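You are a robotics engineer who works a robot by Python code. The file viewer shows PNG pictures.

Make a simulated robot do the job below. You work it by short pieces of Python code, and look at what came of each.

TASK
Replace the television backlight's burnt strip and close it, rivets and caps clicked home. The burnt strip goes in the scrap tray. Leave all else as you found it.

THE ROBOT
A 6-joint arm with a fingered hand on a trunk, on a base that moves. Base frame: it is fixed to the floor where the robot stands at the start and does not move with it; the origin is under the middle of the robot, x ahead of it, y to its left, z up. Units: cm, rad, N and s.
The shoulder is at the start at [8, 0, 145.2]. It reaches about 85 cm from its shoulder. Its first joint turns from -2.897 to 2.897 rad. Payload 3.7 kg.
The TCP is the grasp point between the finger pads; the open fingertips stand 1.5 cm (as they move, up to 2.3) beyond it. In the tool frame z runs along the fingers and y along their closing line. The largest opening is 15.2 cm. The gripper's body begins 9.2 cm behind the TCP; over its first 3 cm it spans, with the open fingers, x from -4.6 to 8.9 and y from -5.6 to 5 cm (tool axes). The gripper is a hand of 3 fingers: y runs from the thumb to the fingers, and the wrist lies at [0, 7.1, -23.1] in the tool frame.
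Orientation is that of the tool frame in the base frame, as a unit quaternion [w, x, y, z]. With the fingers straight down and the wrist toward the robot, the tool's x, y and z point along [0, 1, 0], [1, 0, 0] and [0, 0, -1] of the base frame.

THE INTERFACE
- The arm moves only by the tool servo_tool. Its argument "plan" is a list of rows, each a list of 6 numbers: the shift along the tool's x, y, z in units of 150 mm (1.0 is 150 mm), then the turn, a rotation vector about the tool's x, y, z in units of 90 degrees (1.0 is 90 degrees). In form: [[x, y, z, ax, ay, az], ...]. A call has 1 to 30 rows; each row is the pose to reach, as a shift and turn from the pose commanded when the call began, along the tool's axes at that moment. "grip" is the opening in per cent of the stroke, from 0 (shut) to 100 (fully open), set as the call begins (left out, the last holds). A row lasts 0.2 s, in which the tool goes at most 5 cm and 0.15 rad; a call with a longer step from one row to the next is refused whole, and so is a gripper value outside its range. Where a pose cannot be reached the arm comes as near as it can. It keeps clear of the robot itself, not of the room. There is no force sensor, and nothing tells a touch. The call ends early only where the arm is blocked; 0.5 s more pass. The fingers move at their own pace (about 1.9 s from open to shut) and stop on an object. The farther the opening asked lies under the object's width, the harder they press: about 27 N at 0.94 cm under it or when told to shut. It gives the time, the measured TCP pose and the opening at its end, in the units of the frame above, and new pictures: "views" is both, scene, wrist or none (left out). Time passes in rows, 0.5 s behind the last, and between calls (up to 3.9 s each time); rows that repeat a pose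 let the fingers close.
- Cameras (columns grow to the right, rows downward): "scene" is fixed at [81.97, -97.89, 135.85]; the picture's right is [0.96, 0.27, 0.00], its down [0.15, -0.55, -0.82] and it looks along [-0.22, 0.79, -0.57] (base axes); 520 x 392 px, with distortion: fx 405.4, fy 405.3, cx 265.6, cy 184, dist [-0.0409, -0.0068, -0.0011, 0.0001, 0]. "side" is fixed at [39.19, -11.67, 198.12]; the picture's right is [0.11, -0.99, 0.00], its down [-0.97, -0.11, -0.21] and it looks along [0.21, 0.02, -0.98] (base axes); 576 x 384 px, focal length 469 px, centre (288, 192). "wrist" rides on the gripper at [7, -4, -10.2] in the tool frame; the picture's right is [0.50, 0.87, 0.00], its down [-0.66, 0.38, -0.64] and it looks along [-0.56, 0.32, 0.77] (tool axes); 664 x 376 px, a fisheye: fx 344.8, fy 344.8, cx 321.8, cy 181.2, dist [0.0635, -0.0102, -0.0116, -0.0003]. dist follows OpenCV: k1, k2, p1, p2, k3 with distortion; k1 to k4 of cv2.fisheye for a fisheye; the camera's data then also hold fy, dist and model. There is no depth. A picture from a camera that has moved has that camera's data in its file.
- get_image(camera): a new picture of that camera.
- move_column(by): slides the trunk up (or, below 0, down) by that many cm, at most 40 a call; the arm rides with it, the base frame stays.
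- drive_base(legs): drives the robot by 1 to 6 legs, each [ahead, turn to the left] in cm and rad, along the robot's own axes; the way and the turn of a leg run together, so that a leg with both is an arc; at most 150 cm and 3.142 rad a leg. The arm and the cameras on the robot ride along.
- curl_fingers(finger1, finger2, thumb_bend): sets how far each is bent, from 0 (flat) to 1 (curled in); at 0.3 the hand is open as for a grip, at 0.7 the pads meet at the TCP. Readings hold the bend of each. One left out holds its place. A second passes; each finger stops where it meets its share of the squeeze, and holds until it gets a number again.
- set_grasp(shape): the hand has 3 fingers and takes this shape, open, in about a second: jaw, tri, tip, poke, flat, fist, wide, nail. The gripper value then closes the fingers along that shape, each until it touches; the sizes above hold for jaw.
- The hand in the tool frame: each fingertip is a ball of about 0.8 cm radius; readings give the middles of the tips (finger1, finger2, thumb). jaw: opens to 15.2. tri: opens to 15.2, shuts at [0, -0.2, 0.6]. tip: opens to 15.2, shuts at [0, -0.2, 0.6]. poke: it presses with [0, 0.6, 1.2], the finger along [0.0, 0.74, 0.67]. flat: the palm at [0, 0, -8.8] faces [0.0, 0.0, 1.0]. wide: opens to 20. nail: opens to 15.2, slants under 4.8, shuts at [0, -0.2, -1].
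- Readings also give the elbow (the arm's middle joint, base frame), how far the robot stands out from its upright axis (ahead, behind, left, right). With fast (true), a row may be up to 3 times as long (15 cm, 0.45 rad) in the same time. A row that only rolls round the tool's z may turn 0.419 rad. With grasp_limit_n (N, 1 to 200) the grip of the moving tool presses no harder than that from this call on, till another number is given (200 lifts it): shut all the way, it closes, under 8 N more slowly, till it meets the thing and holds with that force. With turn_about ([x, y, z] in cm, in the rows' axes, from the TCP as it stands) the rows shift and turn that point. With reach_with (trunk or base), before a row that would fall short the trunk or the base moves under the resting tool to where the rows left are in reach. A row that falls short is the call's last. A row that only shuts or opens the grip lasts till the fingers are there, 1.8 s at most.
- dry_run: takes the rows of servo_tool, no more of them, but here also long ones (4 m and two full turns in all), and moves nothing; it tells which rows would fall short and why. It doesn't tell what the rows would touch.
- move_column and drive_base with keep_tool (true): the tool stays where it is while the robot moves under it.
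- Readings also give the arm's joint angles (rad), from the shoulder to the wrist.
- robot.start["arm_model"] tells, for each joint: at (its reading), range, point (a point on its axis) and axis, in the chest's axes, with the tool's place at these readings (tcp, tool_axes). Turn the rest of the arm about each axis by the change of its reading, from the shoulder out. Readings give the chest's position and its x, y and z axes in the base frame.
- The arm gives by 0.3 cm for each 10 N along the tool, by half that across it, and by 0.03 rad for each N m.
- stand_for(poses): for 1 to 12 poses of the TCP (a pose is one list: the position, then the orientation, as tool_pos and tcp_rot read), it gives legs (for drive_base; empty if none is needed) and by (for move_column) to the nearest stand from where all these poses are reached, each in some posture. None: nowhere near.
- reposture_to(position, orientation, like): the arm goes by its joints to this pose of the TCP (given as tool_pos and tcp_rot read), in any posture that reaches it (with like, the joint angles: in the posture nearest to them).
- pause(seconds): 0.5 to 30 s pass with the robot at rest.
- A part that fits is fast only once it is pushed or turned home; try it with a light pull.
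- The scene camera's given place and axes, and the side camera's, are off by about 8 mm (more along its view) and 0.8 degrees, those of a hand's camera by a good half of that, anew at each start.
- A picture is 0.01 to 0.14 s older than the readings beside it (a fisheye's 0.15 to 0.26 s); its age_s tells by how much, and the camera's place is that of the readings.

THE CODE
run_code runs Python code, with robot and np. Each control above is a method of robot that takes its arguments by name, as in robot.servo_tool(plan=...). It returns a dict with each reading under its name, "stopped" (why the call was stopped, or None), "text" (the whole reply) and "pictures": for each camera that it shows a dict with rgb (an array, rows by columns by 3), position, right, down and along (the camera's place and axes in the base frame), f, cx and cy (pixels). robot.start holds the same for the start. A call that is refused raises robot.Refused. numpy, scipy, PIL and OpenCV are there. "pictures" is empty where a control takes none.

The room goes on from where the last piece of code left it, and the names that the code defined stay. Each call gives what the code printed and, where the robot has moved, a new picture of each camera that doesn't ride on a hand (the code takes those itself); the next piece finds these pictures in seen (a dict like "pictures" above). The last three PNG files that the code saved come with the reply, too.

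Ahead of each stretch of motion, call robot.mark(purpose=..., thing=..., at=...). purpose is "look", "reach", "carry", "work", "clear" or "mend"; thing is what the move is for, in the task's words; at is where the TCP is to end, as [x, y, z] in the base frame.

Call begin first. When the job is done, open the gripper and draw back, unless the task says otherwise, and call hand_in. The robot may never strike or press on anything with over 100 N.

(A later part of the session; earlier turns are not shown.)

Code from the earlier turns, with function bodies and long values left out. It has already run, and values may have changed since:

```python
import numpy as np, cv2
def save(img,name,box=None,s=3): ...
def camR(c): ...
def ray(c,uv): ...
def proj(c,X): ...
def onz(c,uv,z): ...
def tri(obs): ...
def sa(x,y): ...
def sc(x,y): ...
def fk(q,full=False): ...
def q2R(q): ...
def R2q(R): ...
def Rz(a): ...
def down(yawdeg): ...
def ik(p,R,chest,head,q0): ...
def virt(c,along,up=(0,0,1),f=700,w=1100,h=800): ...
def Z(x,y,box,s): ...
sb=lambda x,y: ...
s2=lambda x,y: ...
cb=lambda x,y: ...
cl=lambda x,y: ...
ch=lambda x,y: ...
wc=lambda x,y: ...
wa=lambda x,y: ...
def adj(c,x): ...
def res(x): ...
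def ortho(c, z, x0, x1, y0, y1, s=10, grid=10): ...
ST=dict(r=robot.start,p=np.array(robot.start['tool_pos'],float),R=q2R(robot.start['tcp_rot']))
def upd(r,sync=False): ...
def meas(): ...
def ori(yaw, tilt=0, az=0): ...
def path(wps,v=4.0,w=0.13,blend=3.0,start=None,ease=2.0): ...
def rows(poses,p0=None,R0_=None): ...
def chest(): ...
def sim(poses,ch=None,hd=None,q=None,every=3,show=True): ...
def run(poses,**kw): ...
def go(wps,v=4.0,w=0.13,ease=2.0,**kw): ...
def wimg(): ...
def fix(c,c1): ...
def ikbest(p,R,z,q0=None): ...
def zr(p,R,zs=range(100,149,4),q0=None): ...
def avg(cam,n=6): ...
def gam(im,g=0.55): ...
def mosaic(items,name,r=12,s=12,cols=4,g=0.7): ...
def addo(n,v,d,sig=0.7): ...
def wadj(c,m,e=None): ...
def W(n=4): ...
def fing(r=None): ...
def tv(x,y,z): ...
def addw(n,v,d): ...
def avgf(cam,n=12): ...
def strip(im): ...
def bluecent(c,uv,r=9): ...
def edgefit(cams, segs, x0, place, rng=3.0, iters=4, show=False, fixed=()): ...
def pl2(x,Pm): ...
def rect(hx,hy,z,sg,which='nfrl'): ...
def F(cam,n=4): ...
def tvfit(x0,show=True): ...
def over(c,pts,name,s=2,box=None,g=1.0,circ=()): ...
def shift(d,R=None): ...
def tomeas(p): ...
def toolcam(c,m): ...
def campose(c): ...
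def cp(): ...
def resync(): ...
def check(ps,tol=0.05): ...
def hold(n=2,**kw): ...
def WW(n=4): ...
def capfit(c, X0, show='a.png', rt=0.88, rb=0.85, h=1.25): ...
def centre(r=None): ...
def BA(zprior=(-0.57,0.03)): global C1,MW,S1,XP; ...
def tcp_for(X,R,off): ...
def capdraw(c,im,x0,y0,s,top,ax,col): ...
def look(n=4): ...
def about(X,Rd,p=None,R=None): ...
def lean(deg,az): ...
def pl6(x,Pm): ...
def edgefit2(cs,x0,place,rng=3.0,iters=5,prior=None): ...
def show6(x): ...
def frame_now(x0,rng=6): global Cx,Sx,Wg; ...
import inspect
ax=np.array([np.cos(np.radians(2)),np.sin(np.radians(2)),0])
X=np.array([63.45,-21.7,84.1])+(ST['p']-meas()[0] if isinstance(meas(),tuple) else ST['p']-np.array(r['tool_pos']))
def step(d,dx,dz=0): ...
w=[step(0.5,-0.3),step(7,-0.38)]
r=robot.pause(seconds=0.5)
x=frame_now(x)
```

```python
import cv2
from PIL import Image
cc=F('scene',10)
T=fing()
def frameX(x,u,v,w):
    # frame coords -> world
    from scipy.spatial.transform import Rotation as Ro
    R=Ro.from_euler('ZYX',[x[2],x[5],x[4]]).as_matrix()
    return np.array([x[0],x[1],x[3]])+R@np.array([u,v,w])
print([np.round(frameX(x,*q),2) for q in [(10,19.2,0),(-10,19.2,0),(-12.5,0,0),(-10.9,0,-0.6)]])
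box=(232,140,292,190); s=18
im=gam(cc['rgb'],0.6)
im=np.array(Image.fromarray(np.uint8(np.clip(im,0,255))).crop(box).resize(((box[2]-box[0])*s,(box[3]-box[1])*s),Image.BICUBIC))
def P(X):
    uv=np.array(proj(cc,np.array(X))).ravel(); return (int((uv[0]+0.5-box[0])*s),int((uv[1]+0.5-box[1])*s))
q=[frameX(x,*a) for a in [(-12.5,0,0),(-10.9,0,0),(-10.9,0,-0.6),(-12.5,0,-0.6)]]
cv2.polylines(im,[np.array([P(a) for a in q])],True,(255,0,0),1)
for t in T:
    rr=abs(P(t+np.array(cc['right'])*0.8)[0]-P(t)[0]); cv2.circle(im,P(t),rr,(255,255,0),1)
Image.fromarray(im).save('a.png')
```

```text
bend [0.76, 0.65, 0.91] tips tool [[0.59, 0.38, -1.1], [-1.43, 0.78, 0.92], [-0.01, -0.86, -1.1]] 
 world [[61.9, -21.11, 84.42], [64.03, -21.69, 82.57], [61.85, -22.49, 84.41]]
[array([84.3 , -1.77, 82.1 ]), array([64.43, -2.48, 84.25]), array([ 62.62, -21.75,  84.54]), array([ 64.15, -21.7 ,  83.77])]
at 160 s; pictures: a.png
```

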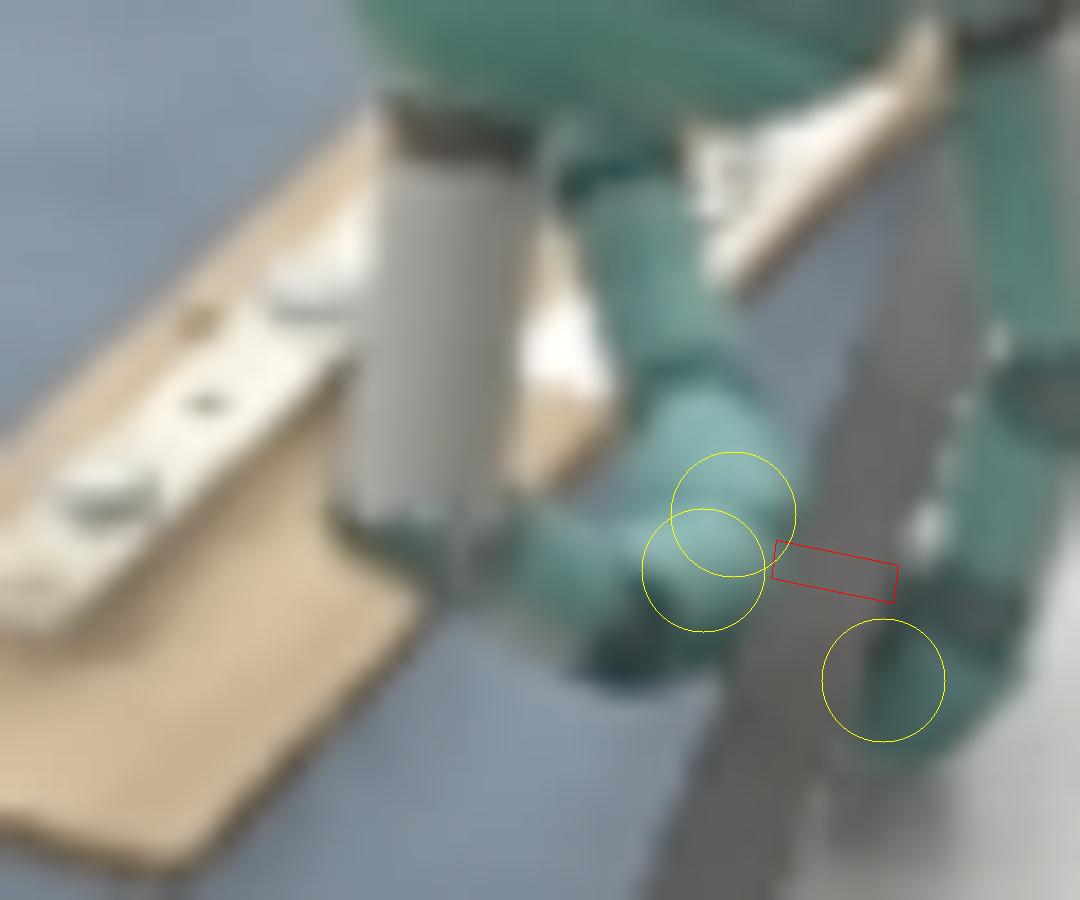

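```python
robot.mark(purpose="mend",thing="frame",at=[62.1,-21.7,83.5])
r=robot.curl_fingers(finger2=0.64); upd(r); T=fing()
X=(T[0]+T[2])/2+(ST['p']-np.array(r['tool_pos']))
w=[step(-6,0.05,0.1),step(-13,0.1,0.2)]
print(check(path(w,v=1,w=0.04)))
go(w,v=1.0,w=0.04); fing()
x=frame_now(x)
def contacts():
    r=ST['r']; T=fing(); O=frameX(x,-12.5,0,0); I=frameX(x,-10.9,0,-0.6); oc=(T[0]+T[2])/2
    d=oc-O; e=T[1]-I
    print('O',np.round(O,2),'I',np.round(I,2),'outer-O',np.round([d@ax,d[2]],2),'inner-I',np.round([e@ax,e[2]],2),'lean',round(np.degrees(np.arcsin(ST['R'][:,2]@ax)),1),'chest',r['chest axes'][2])
contacts()
```

```text
bend [0.76, 0.65, 0.91] tips tool [[0.59, 0.38, -1.1], [-1.27, 0.9, 0.89], [-0.01, -0.86, -1.1]] 
 world [[61.89, -21.12, 84.42], [63.93, -21.52, 82.59], [61.84, -22.5, 84.41]]
[(array([ 62.4 , -21.71,  83.35]), array([[-0.88,  0.47,  0.08],
       [ 0.47,  0.88,  0.  ],
       [-0.07,  0.04, -1.  ]])), (array([ 62.38, -21.71,  83.37]), array([[-0.88,  0.47,  0.05],
       [ 0.47,  0.88,  0.  ],
       [-0.04,  0.03, -1.  ]])), (array([ 62.36, -21.71,  83.39]), array([[-0.88,  0.47,  0.01],
       [ 0.47,  0.88,  0.  ],
       [-0.01,  0.01, -1.  ]])), (array([ 62.33, -21.71,  83.41]), array([[-0.88,  0.47, -0.03],
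       [ 0.47,  0.88, -0.  ],
       [ 0.02, -0.01, -1.  ]])), (array([ 62.31, -21.71,  83.43]), array([[-0.88,  0.47, -0.06],
       [ 0.47,  0.88, -0.  ],
       [ 0.06, -0.03, -1.  ]])), (array([ 62.28, -21.71,  83.45]), array([[-0.88,  0.47, -0.1 ],
       [ 0.47,  0.88, -0.  ],
       [ 0.09, -0.05, -0.99]])), (array([ 62.26, -21.71,  83.47]), array([[-0.88,  0.47, -0.13],
       [ 0.47,  0.88, -0.  ],
       [ 0.11, -0.07, -0.99]])), (array([ 62.25, -21.71,  83.47]), array([[-0.87,  0.47, -0.14],
       [ 0.47,  0.88, -0.  ],
       [ 0.12, -0.07, -0.99]]))]
t 163.4 at [ 62.34 -21.69  83.62] err [0.09 0.02 0.15] rot 0.004 gap 0.0 q [-0.22  0.61  1.01 -0.72 -1.95 -1.4 ]
bend [0.75, 0.64, 0.92] tips tool [[0.64, 0.27, -0.95], [-1.43, 0.79, 1.02], [-0.01, -0.86, -1.1]] 
 world [[62.04, -21.14, 84.62], [63.81, -21.68, 82.38], [62.1, -22.45, 84.77]]
n [276, 300] med 0.24
xy [ 75.13 -21.29] z 83.22 yaw 1.99 roll -0.07 pitch 6.20
holes [[84.4, -1.76, 82.11], [85.74, -40.13, 82.16], [64.53, -2.45, 84.27], [65.87, -40.82, 84.32]]
bend [0.75, 0.64, 0.91] tips tool [[0.64, 0.27, -0.95], [-1.43, 0.79, 1.02], [-0.01, -0.86, -1.1]] 
 world [[62.08, -21.14, 84.64], [63.85, -21.68, 82.4], [62.14, -22.44, 84.79]]
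O [ 62.72 -21.72  84.57] I [ 64.24 -21.67  83.8 ] outer-O [-0.61  0.15] inner-I [-0.39 -1.4 ] lean -8.0 chest [0.0001, 0.0, 1.0]
at 164 s; pictures: scene, side, a.png, b.png
```

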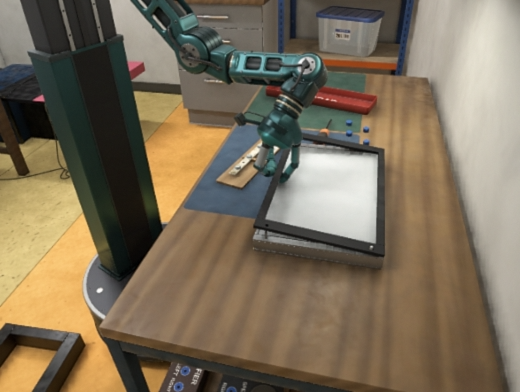

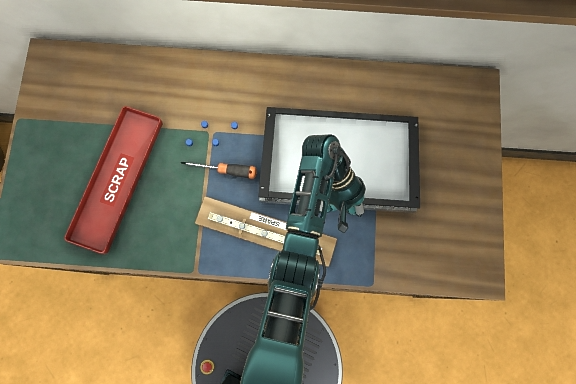

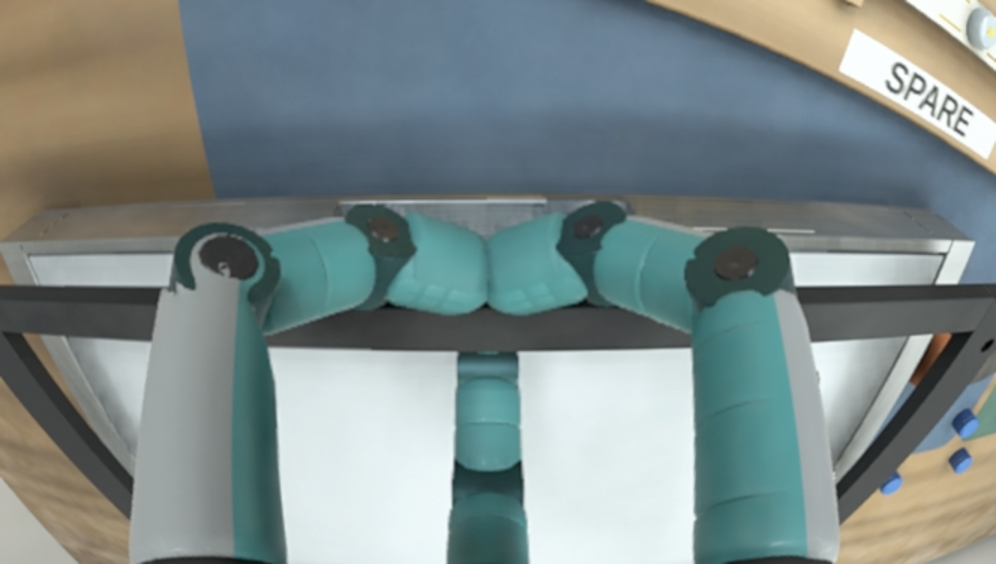

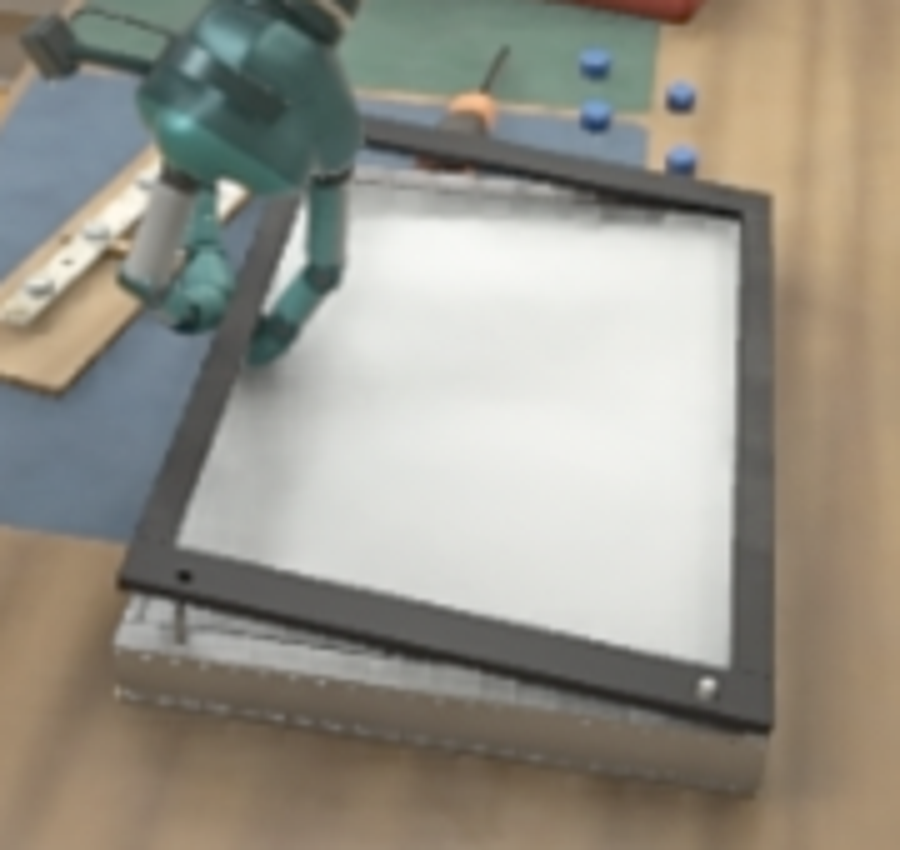

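```python
r=robot.curl_fingers(finger2=0.62); upd(r)
x=frame_now(x); contacts()
```

```text
n [276, 308] med 0.24
xy [ 75.06 -21.27] z 82.76 yaw 1.85 roll -0.07 pitch 4.15
holes [[84.41, -1.75, 82.02], [85.65, -40.13, 82.06], [64.47, -2.4, 83.46], [65.71, -40.78, 83.51]]
bend [0.75, 0.61, 0.91] tips tool [[0.55, 0.43, -1.07], [-1.82, 1.12, 1.14], [-0.01, -0.86, -1.1]] 
 world [[62.22, -20.97, 84.58], [64.3, -21.48, 82.05], [62.11, -22.37, 84.63]]
O [ 62.6  -21.67  83.67] I [ 64.15 -21.62  82.95] outer-O [-0.43  0.93] inner-I [ 0.16 -0.9 ] lean -8.0 chest [0.0001, 0.0, 1.0]
at 166 s; pictures: scene, side, a.png, b.png
```

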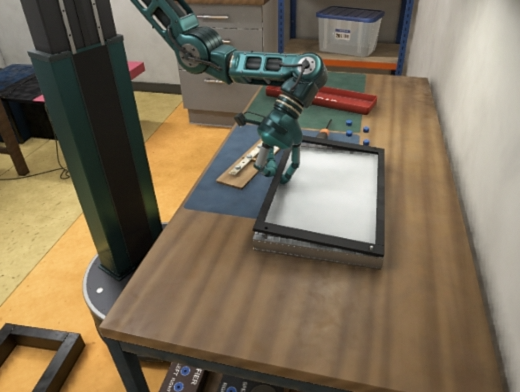

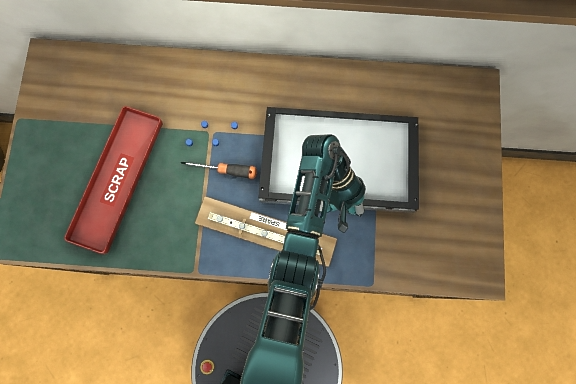

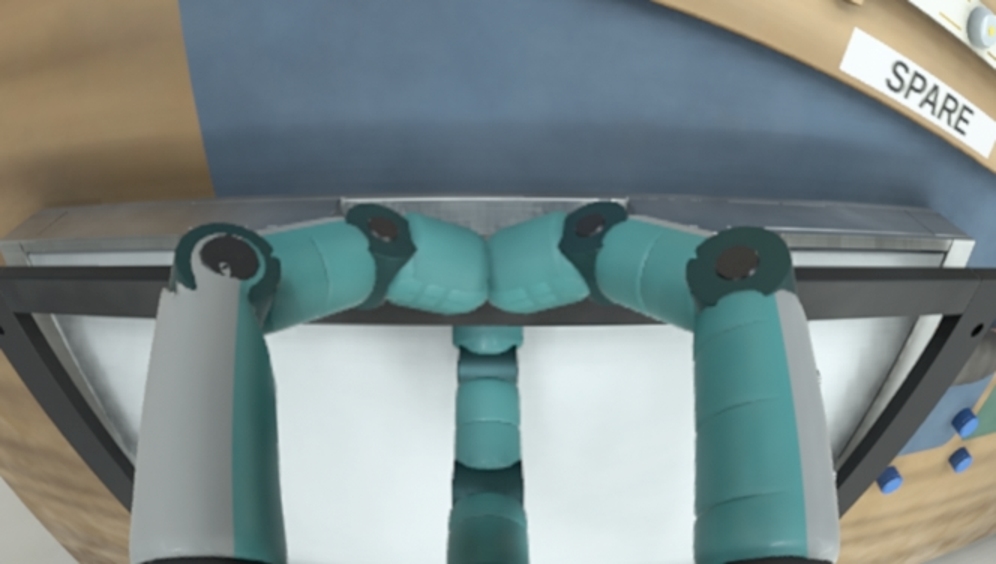

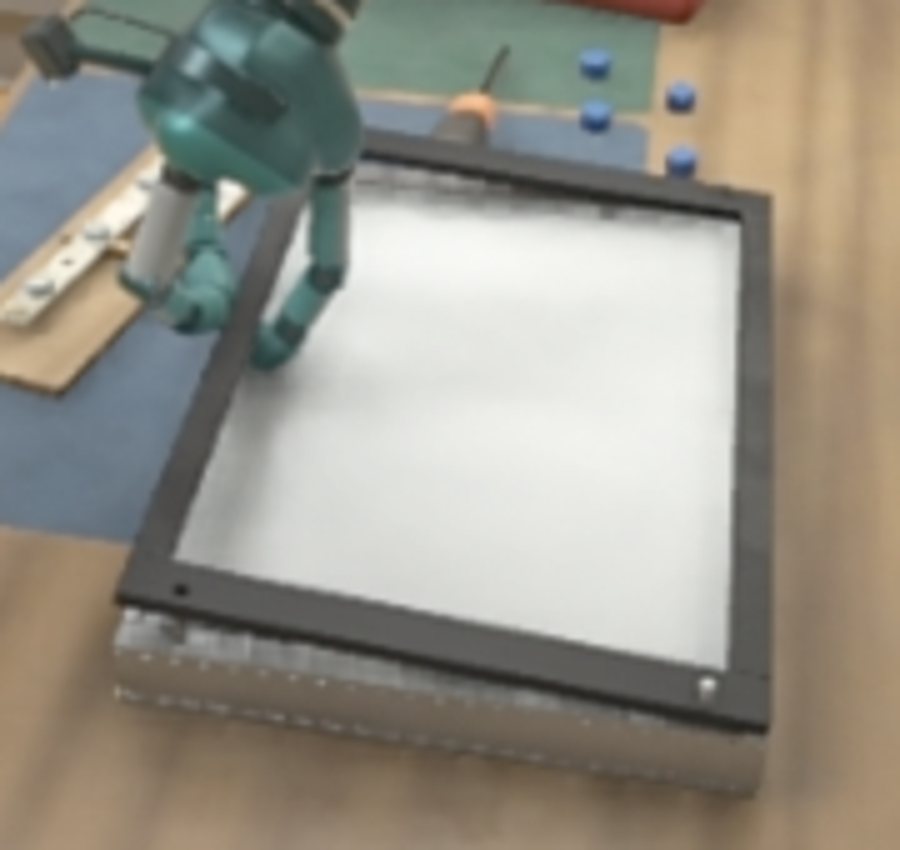

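```python
r=robot.curl_fingers(finger2=0.78); upd(r); fing()
r=robot.pause(seconds=0.5); upd(r)
x=frame_now(x); contacts()
```

```text
bend [0.75, 0.63, 0.91] tips tool [[0.55, 0.43, -1.07], [-1.72, 1.02, 1.05], [-0.01, -0.86, -1.1]] 
 world [[62.22, -20.97, 84.56], [64.18, -21.54, 82.15], [62.11, -22.38, 84.62]]
n [274, 306] med 0.24
xy [ 75.06 -21.28] z 82.87 yaw 1.85 roll -0.07 pitch 4.65
holes [[84.4, -1.76, 82.04], [85.65, -40.14, 82.09], [64.48, -2.41, 83.66], [65.72, -40.79, 83.71]]
bend [0.75, 0.63, 0.91] tips tool [[0.55, 0.43, -1.07], [-1.72, 1.02, 1.05], [-0.01, -0.86, -1.1]] 
 world [[62.22, -20.97, 84.56], [64.18, -21.54, 82.15], [62.11, -22.38, 84.62]]
O [ 62.61 -21.68  83.89] I [ 64.16 -21.63  83.16] outer-O [-0.45  0.71] inner-I [ 0.03 -1.01] lean -8.0 chest [0.0002, 0.0, 1.0]
at 168 s; pictures: scene, side, a.png, b.png
```

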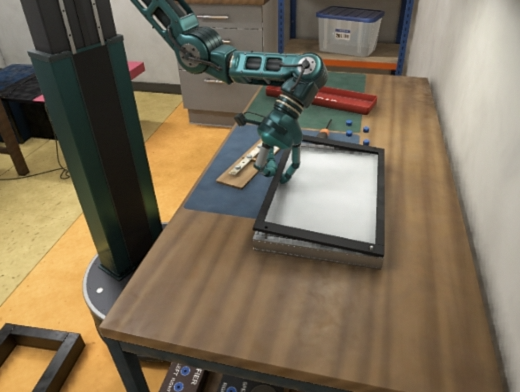

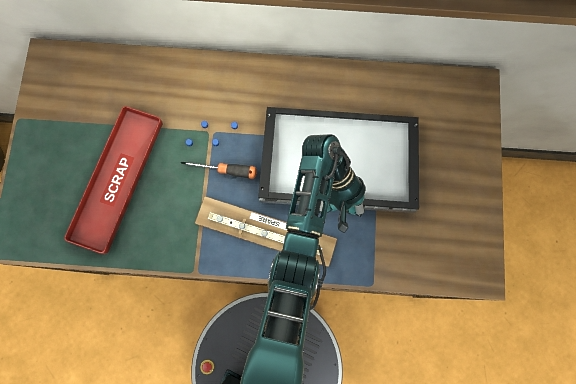

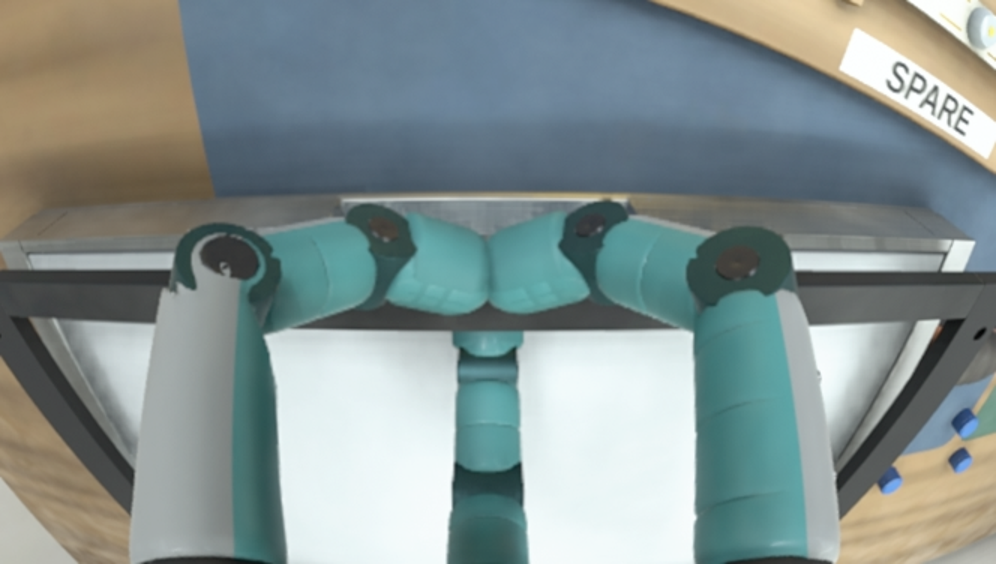

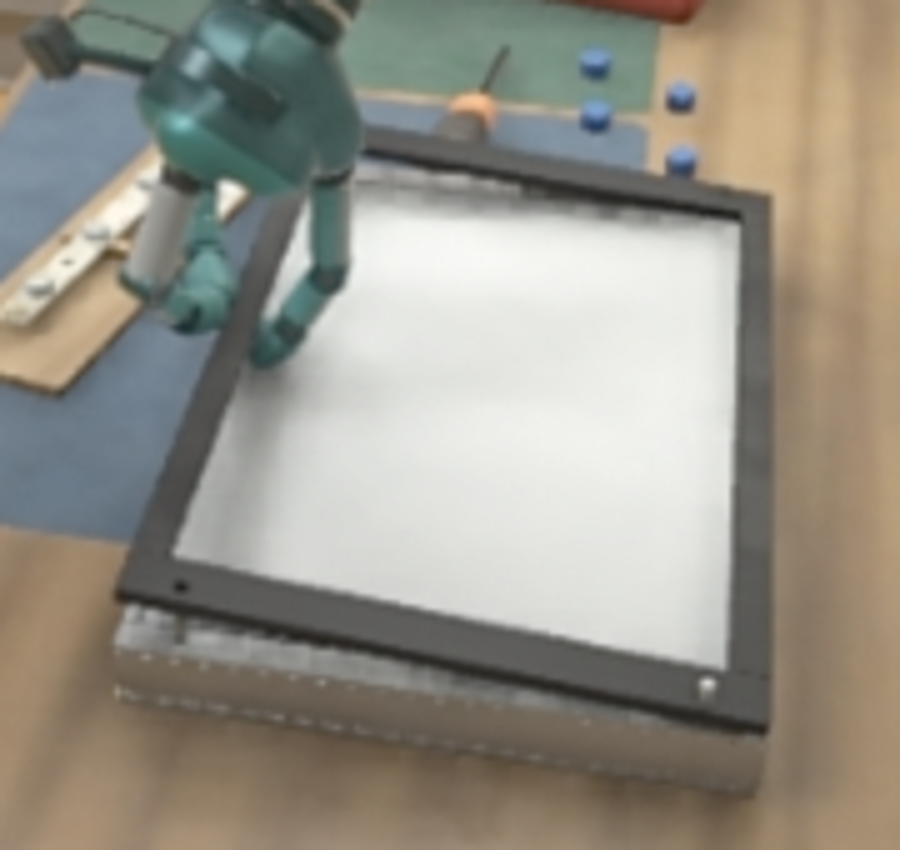

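```python
robot.mark(purpose="carry",thing="frame",at=[62.3,-21.7,84.1])
X=np.array([63.38,-21.66,83.52])+(ST['p']-np.array(ST['r']['tool_pos']))
w=[step(6,-0.03,0.3),step(12,-0.08,0.6)]
go(w,v=0.5,w=0.03)
x=frame_now(x); contacts()
```

```text
t 169.8 at [ 62.28 -21.66  83.78] err [ 0.07  0.05 -0.08] rot 0.005 gap 0.0 q [-0.2   0.44  1.36 -0.68 -1.92 -1.4 ]
n [276, 304] med 0.24
xy [ 75.05 -21.28] z 83.27 yaw 2.02 roll -0.09 pitch 6.44
holes [[84.3, -1.75, 82.12], [85.66, -40.12, 82.17], [64.44, -2.45, 84.36], [65.8, -40.82, 84.42]]
bend [0.75, 0.63, 0.91] tips tool [[0.55, 0.43, -1.07], [-1.72, 1.02, 1.05], [-0.01, -0.86, -1.1]] 
 world [[61.92, -21.03, 84.83], [64.35, -21.55, 82.87], [61.81, -22.43, 84.85]]
O [ 62.64 -21.72  84.67] I [ 64.16 -21.67  83.89] outer-O [-0.77  0.17] inner-I [ 0.19 -1.02] lean 4.0 chest [0.0009, 0.0, 1.0]
at 170 s; pictures: scene, side, a.png, b.png
```

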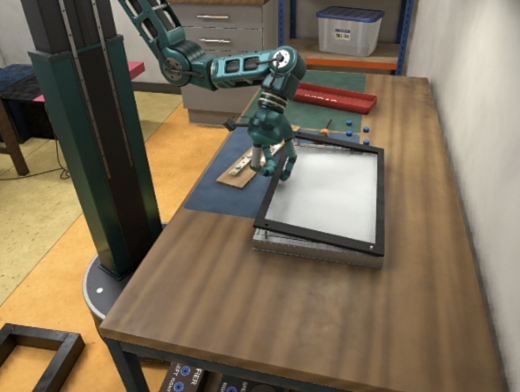

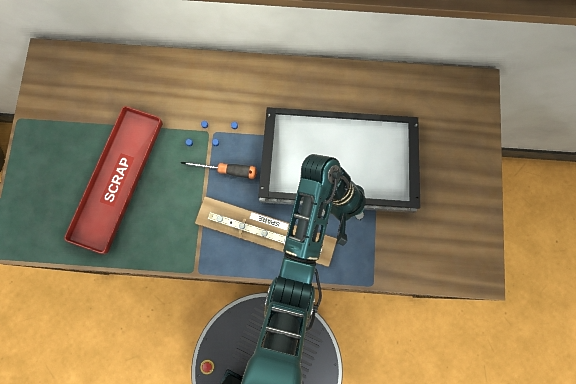

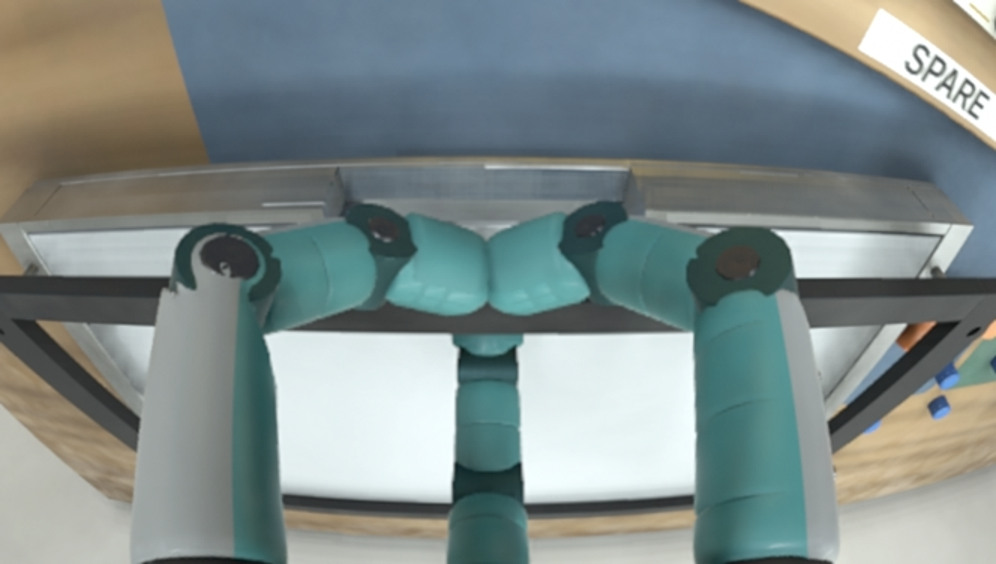

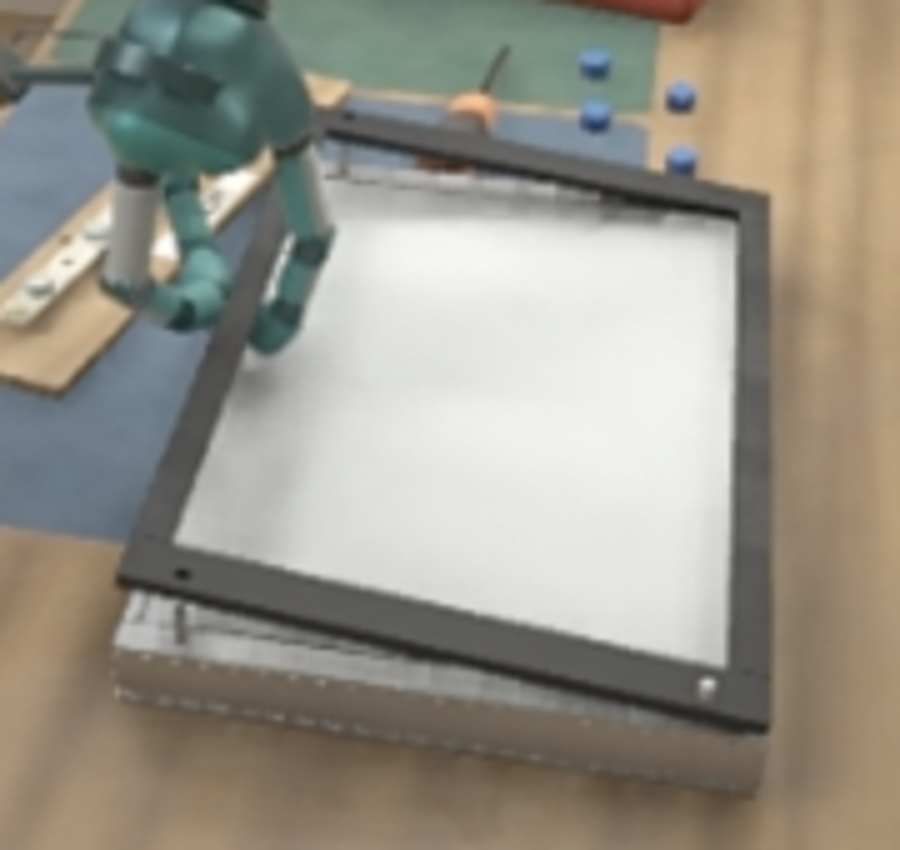

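```python
cw=WW(10); cs=F('side',12)
im=cs['rgb'][100:215,250:430].astype(float)
g=np.clip((im-190)/(255-190),0,1)*255
Image.fromarray(np.uint8(g)).resize((180*6,115*6),Image.BICUBIC).save('a.png')
v1=virt(cw,np.array([65,-39,81.3])-np.array(cw['position']),f=1500,w=700,h=600)
v2=virt(cw,np.array([64,-4,81.3])-np.array(cw['position']),f=1500,w=700,h=600)
def arr(v): return v['rgb'] if isinstance(v,dict) else v
Image.fromarray(np.uint8(np.clip(np.hstack([arr(v2),arr(v1)]),0,255))).save('b.png')
v3=virt(cw,np.array([63,-21.7,79.5])-np.array(cw['position']),f=1100,w=1300,h=600)
Image.fromarray(np.uint8(np.clip(arr(v3),0,255))).save('c.png')
print(cw['position'])
```

```text
[ 53.3  -22.23  93.63]
at 170 s; pictures: a.png, b.png, c.png
```

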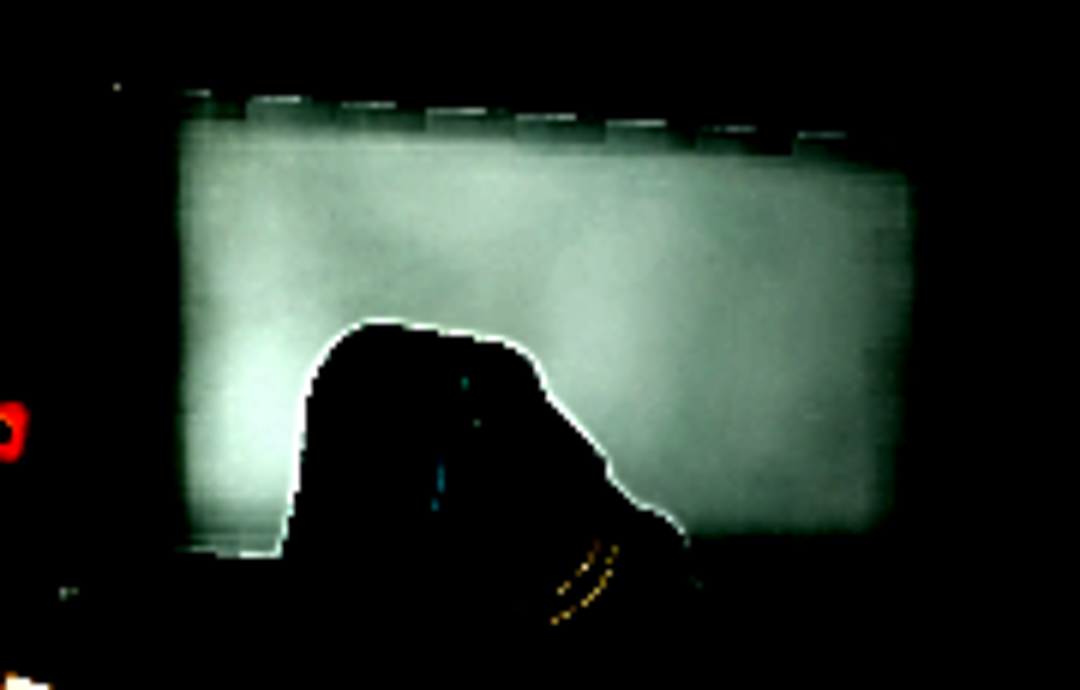

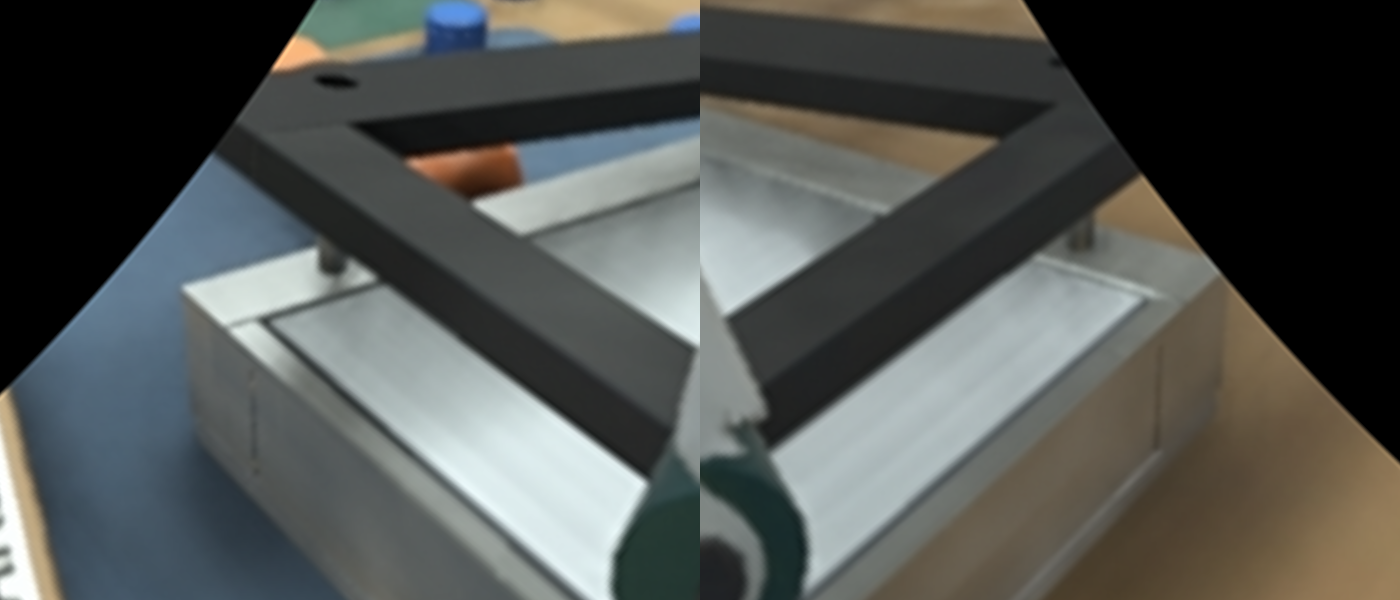

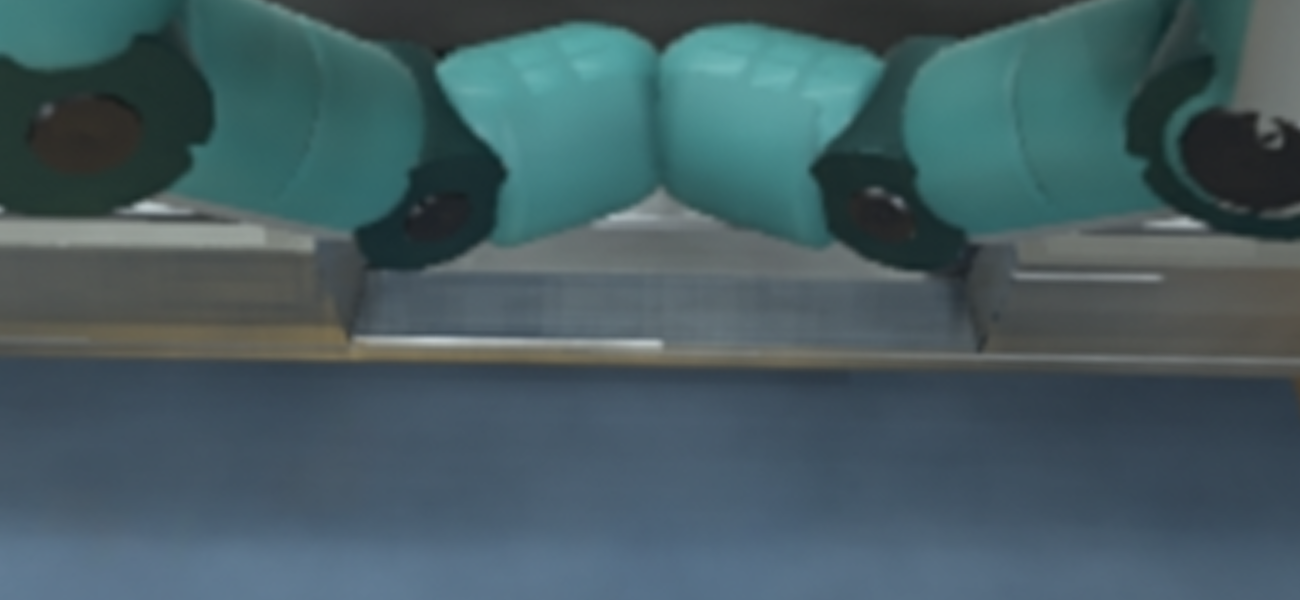

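```python
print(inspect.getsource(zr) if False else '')
for yaw,name in ((62,'f2 top'),(122,'f1 under'),(182,'thumb top'),(242,'f2 under'),(302,'f1 top'),(2,'thumb under')):
  for ln in (30,45,60):
    R=lean(ln,2)@down(yaw)
    print(name,ln)
    for p in ([64,-21.7,81],[53,-22.1,81],[43,-22.4,79]):
        print('    ',end=''); zr(np.array(p,float),R)
```

```text
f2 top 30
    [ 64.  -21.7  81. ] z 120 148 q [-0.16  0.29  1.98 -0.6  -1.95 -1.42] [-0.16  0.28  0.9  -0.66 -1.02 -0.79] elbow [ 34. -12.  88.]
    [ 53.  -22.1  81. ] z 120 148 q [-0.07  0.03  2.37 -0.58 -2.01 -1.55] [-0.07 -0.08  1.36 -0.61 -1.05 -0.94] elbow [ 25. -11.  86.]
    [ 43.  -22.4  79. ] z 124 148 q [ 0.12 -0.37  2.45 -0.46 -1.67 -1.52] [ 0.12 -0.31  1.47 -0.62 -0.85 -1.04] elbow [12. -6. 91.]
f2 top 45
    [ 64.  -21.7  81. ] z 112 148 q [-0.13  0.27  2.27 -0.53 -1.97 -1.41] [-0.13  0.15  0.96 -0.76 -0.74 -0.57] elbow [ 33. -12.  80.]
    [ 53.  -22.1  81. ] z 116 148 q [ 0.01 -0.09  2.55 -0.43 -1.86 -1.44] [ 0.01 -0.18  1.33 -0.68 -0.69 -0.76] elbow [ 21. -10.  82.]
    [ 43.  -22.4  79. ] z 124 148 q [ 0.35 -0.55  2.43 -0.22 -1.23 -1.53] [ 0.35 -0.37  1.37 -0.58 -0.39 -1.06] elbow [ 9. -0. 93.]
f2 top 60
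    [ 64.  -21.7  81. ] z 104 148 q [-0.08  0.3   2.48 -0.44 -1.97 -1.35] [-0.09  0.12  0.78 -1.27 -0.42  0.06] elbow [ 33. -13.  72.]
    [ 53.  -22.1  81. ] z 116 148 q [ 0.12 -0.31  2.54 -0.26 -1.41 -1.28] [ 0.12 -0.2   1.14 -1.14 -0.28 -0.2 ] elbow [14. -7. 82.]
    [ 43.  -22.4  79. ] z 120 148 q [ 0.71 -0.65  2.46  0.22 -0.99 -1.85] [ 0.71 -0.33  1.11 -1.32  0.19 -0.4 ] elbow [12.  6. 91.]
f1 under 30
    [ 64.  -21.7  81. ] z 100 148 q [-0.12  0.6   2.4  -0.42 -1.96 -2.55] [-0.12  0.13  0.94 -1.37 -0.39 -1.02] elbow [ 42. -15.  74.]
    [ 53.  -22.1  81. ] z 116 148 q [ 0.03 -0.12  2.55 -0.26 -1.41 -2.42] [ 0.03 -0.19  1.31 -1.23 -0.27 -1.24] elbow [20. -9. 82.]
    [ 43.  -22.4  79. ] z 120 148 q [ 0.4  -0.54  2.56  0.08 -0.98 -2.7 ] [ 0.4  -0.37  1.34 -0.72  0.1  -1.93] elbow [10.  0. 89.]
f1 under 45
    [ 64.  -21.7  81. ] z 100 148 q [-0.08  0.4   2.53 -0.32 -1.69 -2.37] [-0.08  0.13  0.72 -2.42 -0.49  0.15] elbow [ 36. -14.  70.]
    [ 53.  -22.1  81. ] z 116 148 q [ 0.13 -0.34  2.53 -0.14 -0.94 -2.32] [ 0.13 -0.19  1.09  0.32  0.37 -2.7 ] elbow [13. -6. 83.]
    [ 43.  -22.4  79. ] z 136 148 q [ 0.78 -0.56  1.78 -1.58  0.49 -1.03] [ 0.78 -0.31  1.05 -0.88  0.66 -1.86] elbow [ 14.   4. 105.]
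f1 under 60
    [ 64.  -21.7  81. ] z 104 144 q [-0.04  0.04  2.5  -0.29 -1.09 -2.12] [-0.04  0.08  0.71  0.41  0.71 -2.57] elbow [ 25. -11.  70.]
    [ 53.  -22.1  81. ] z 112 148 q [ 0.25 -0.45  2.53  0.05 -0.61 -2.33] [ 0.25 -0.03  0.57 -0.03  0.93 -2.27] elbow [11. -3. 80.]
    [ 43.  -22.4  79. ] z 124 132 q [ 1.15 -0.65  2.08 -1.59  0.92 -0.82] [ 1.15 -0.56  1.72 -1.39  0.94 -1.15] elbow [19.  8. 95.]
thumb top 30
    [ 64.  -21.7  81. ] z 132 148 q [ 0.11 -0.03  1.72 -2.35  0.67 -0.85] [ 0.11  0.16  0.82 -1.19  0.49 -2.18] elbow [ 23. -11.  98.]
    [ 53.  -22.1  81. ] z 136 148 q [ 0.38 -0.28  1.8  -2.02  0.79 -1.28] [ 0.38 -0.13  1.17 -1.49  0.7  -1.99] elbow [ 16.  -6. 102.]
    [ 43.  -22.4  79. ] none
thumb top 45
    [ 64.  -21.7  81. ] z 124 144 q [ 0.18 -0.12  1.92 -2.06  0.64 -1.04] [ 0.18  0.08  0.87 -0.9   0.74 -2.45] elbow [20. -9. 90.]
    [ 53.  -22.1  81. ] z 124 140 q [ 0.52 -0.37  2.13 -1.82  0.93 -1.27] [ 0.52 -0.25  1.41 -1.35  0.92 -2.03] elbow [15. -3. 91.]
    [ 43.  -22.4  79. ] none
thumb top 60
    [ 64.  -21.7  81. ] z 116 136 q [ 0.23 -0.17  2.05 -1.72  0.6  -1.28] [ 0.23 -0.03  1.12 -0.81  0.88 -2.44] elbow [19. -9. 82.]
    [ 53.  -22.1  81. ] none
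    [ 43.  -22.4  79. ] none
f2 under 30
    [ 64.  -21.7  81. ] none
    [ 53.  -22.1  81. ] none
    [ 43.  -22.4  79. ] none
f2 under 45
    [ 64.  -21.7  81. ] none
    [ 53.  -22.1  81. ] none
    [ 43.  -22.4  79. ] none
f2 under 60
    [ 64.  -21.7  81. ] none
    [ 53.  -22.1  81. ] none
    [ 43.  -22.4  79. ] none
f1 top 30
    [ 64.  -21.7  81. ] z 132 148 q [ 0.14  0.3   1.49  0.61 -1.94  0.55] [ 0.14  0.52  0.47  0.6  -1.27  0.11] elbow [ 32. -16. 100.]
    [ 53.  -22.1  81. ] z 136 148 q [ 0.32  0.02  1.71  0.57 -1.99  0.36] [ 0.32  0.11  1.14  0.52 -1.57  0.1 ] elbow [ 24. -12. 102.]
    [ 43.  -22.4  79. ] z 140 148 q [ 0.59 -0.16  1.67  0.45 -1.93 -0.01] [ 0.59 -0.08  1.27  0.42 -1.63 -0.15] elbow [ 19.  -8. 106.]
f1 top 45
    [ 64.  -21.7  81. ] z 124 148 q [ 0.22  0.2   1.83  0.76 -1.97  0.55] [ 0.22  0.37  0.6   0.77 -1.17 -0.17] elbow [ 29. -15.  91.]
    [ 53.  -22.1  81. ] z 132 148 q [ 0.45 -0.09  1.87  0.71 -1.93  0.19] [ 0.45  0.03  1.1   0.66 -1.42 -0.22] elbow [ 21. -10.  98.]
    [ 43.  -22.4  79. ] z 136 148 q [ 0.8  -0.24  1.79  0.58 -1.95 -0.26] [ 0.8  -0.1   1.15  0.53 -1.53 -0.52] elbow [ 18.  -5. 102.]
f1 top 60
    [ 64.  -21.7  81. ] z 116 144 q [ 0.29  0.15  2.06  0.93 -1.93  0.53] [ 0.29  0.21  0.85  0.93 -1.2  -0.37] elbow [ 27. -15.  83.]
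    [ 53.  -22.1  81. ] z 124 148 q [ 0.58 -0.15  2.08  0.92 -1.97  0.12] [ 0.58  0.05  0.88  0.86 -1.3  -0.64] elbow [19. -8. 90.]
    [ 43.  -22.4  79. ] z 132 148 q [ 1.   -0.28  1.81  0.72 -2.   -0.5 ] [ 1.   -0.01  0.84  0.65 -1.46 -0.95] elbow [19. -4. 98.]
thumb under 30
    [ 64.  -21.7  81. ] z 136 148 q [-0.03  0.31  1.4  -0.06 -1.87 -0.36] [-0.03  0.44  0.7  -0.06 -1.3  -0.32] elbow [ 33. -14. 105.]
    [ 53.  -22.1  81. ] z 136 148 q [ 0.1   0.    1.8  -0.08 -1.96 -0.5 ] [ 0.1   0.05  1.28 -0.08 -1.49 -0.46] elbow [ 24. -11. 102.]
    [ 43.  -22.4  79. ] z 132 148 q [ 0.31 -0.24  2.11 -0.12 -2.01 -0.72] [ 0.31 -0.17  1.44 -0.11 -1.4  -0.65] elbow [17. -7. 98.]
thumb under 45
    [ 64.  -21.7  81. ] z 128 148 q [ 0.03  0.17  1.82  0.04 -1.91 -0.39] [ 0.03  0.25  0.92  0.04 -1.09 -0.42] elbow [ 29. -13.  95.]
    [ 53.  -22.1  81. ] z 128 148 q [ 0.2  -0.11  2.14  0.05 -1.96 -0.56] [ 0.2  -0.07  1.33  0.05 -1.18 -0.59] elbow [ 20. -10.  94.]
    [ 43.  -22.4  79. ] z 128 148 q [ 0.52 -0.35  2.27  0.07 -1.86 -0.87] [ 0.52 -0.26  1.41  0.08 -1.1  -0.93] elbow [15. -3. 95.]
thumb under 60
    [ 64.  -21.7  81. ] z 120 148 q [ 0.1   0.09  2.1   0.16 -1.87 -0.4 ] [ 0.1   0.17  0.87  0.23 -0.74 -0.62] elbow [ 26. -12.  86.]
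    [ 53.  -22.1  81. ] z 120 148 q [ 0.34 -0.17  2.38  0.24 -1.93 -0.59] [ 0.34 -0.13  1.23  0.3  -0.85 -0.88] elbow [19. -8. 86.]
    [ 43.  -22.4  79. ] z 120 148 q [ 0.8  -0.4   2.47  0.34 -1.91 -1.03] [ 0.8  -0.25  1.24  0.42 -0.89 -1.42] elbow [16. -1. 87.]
at 170 s; pictures: none, as the robot has not moved
```

```python
from scipy.spatial.transform import Rotation as Ro
def quat(R):
    q=Ro.from_matrix(R).as_quat(); return [float(q[3]),float(q[0]),float(q[1]),float(q[2])]
def sf(ps):
    r=robot.stand_for(poses=[[float(a) for a in p]+quat(R) for p,R in ps]); return r['text'][:300].replace('\n',' | ')
for yaw,name in ((62,'f2 top'),(122,'f1 under'),(302,'f1 top'),(2,'thumb under')):
  for ln in (30,45,60):
    R=lean(ln,2)@down(yaw)
    for xe,ze in ((50,81),(43,79)):
        print(name,ln,xe,sf([(p,R) for p in ([64,-21.7,81],[55,-22.1,81],[xe,-22.4,ze])]))
```

```text
f2 top 30 50 legs: [] | by: 0.0
f2 top 30 43 legs: [] | by: -10.0
f2 top 45 50 legs: [] | by: 0.0
f2 top 45 43 legs: [[-7.5, 0.0]] | by: -10.0
f2 top 60 50 legs: [[-7.5, 0.0]] | by: -10.0
f2 top 60 43 legs: [[0.0, 0.262]] | by: 0.0
f1 under 30 50 legs: [] | by: -10.0
f1 under 30 43 legs: [[-7.5, 0.0]] | by: -10.0
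f1 under 45 50 legs: [[-7.5, 0.0]] | by: -10.0
f1 under 45 43 legs: [[0.0, 0.262]] | by: 0.0
f1 under 60 50 legs: [[-7.5, 0.0]] | by: -10.0
f1 under 60 43 legs: [[0.0, -0.785], [-10.61, 0.0], [0.0, 0.785]] | by: -10.0
f1 top 30 50 legs: [[0.0, -0.524]] | by: 0.0
f1 top 30 43 legs: [] | by: 10.0
f1 top 45 50 legs: [] | by: 0.0
f1 top 45 43 legs: [] | by: 0.0
f1 top 60 50 legs: [] | by: 0.0
f1 top 60 43 legs: [] | by: 0.0
thumb under 30 50 legs: [[0.0, 0.524]] | by: 0.0
thumb under 30 43 legs: [] | by: 0.0
thumb under 45 50 legs: [] | by: 0.0
thumb under 45 43 legs: [] | by: 0.0
thumb under 60 50 legs: [] | by: 0.0
thumb under 60 43 legs: [[0.0, 0.262]] | by: 0.0
at 170 s; pictures: scene, side
```

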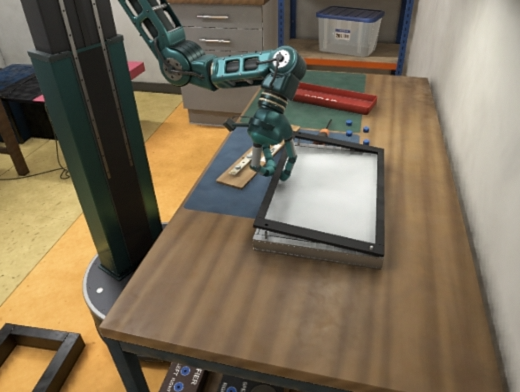

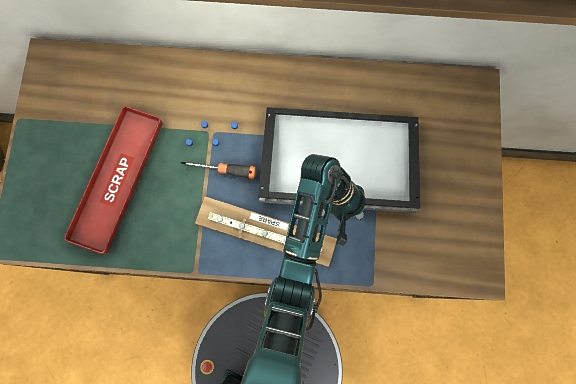

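```python
robot.mark(purpose="carry",thing="frame",at=[62.3,-21.8,83.2])
ay=np.array([-ax[1],ax[0],0])
go([(ST['p']+ax*0.02-ay*0.14+[0,0,-0.66],ST['R'])],v=0.35)
x=frame_now(x); contacts()
```

```text
t 171.3 at [ 62.19 -21.72  83.1 ] err [-0.04  0.13 -0.1 ] rot 0.005 gap 0.0 q [-0.2   0.44  1.34 -0.68 -1.9  -1.39]
n [274, 307] med 0.24
xy [ 75.01 -21.42] z 82.96 yaw 2.02 roll -0.07 pitch 5.04
holes [[84.29, -1.88, 82.06], [85.64, -40.25, 82.11], [64.38, -2.58, 83.82], [65.73, -40.95, 83.87]]
bend [0.75, 0.63, 0.91] tips tool [[0.55, 0.43, -1.07], [-1.72, 1.02, 1.05], [-0.01, -0.86, -1.1]] 
 world [[61.83, -21.11, 84.15], [64.25, -21.64, 82.19], [61.72, -22.51, 84.17]]
O [ 62.57 -21.85  84.06] I [ 64.11 -21.8   83.32] outer-O [-0.79  0.1 ] inner-I [ 0.15 -1.13] lean 4.0 chest [0.0004, 0.0001, 1.0]
at 172 s; pictures: scene, side, a.png, b.png
```

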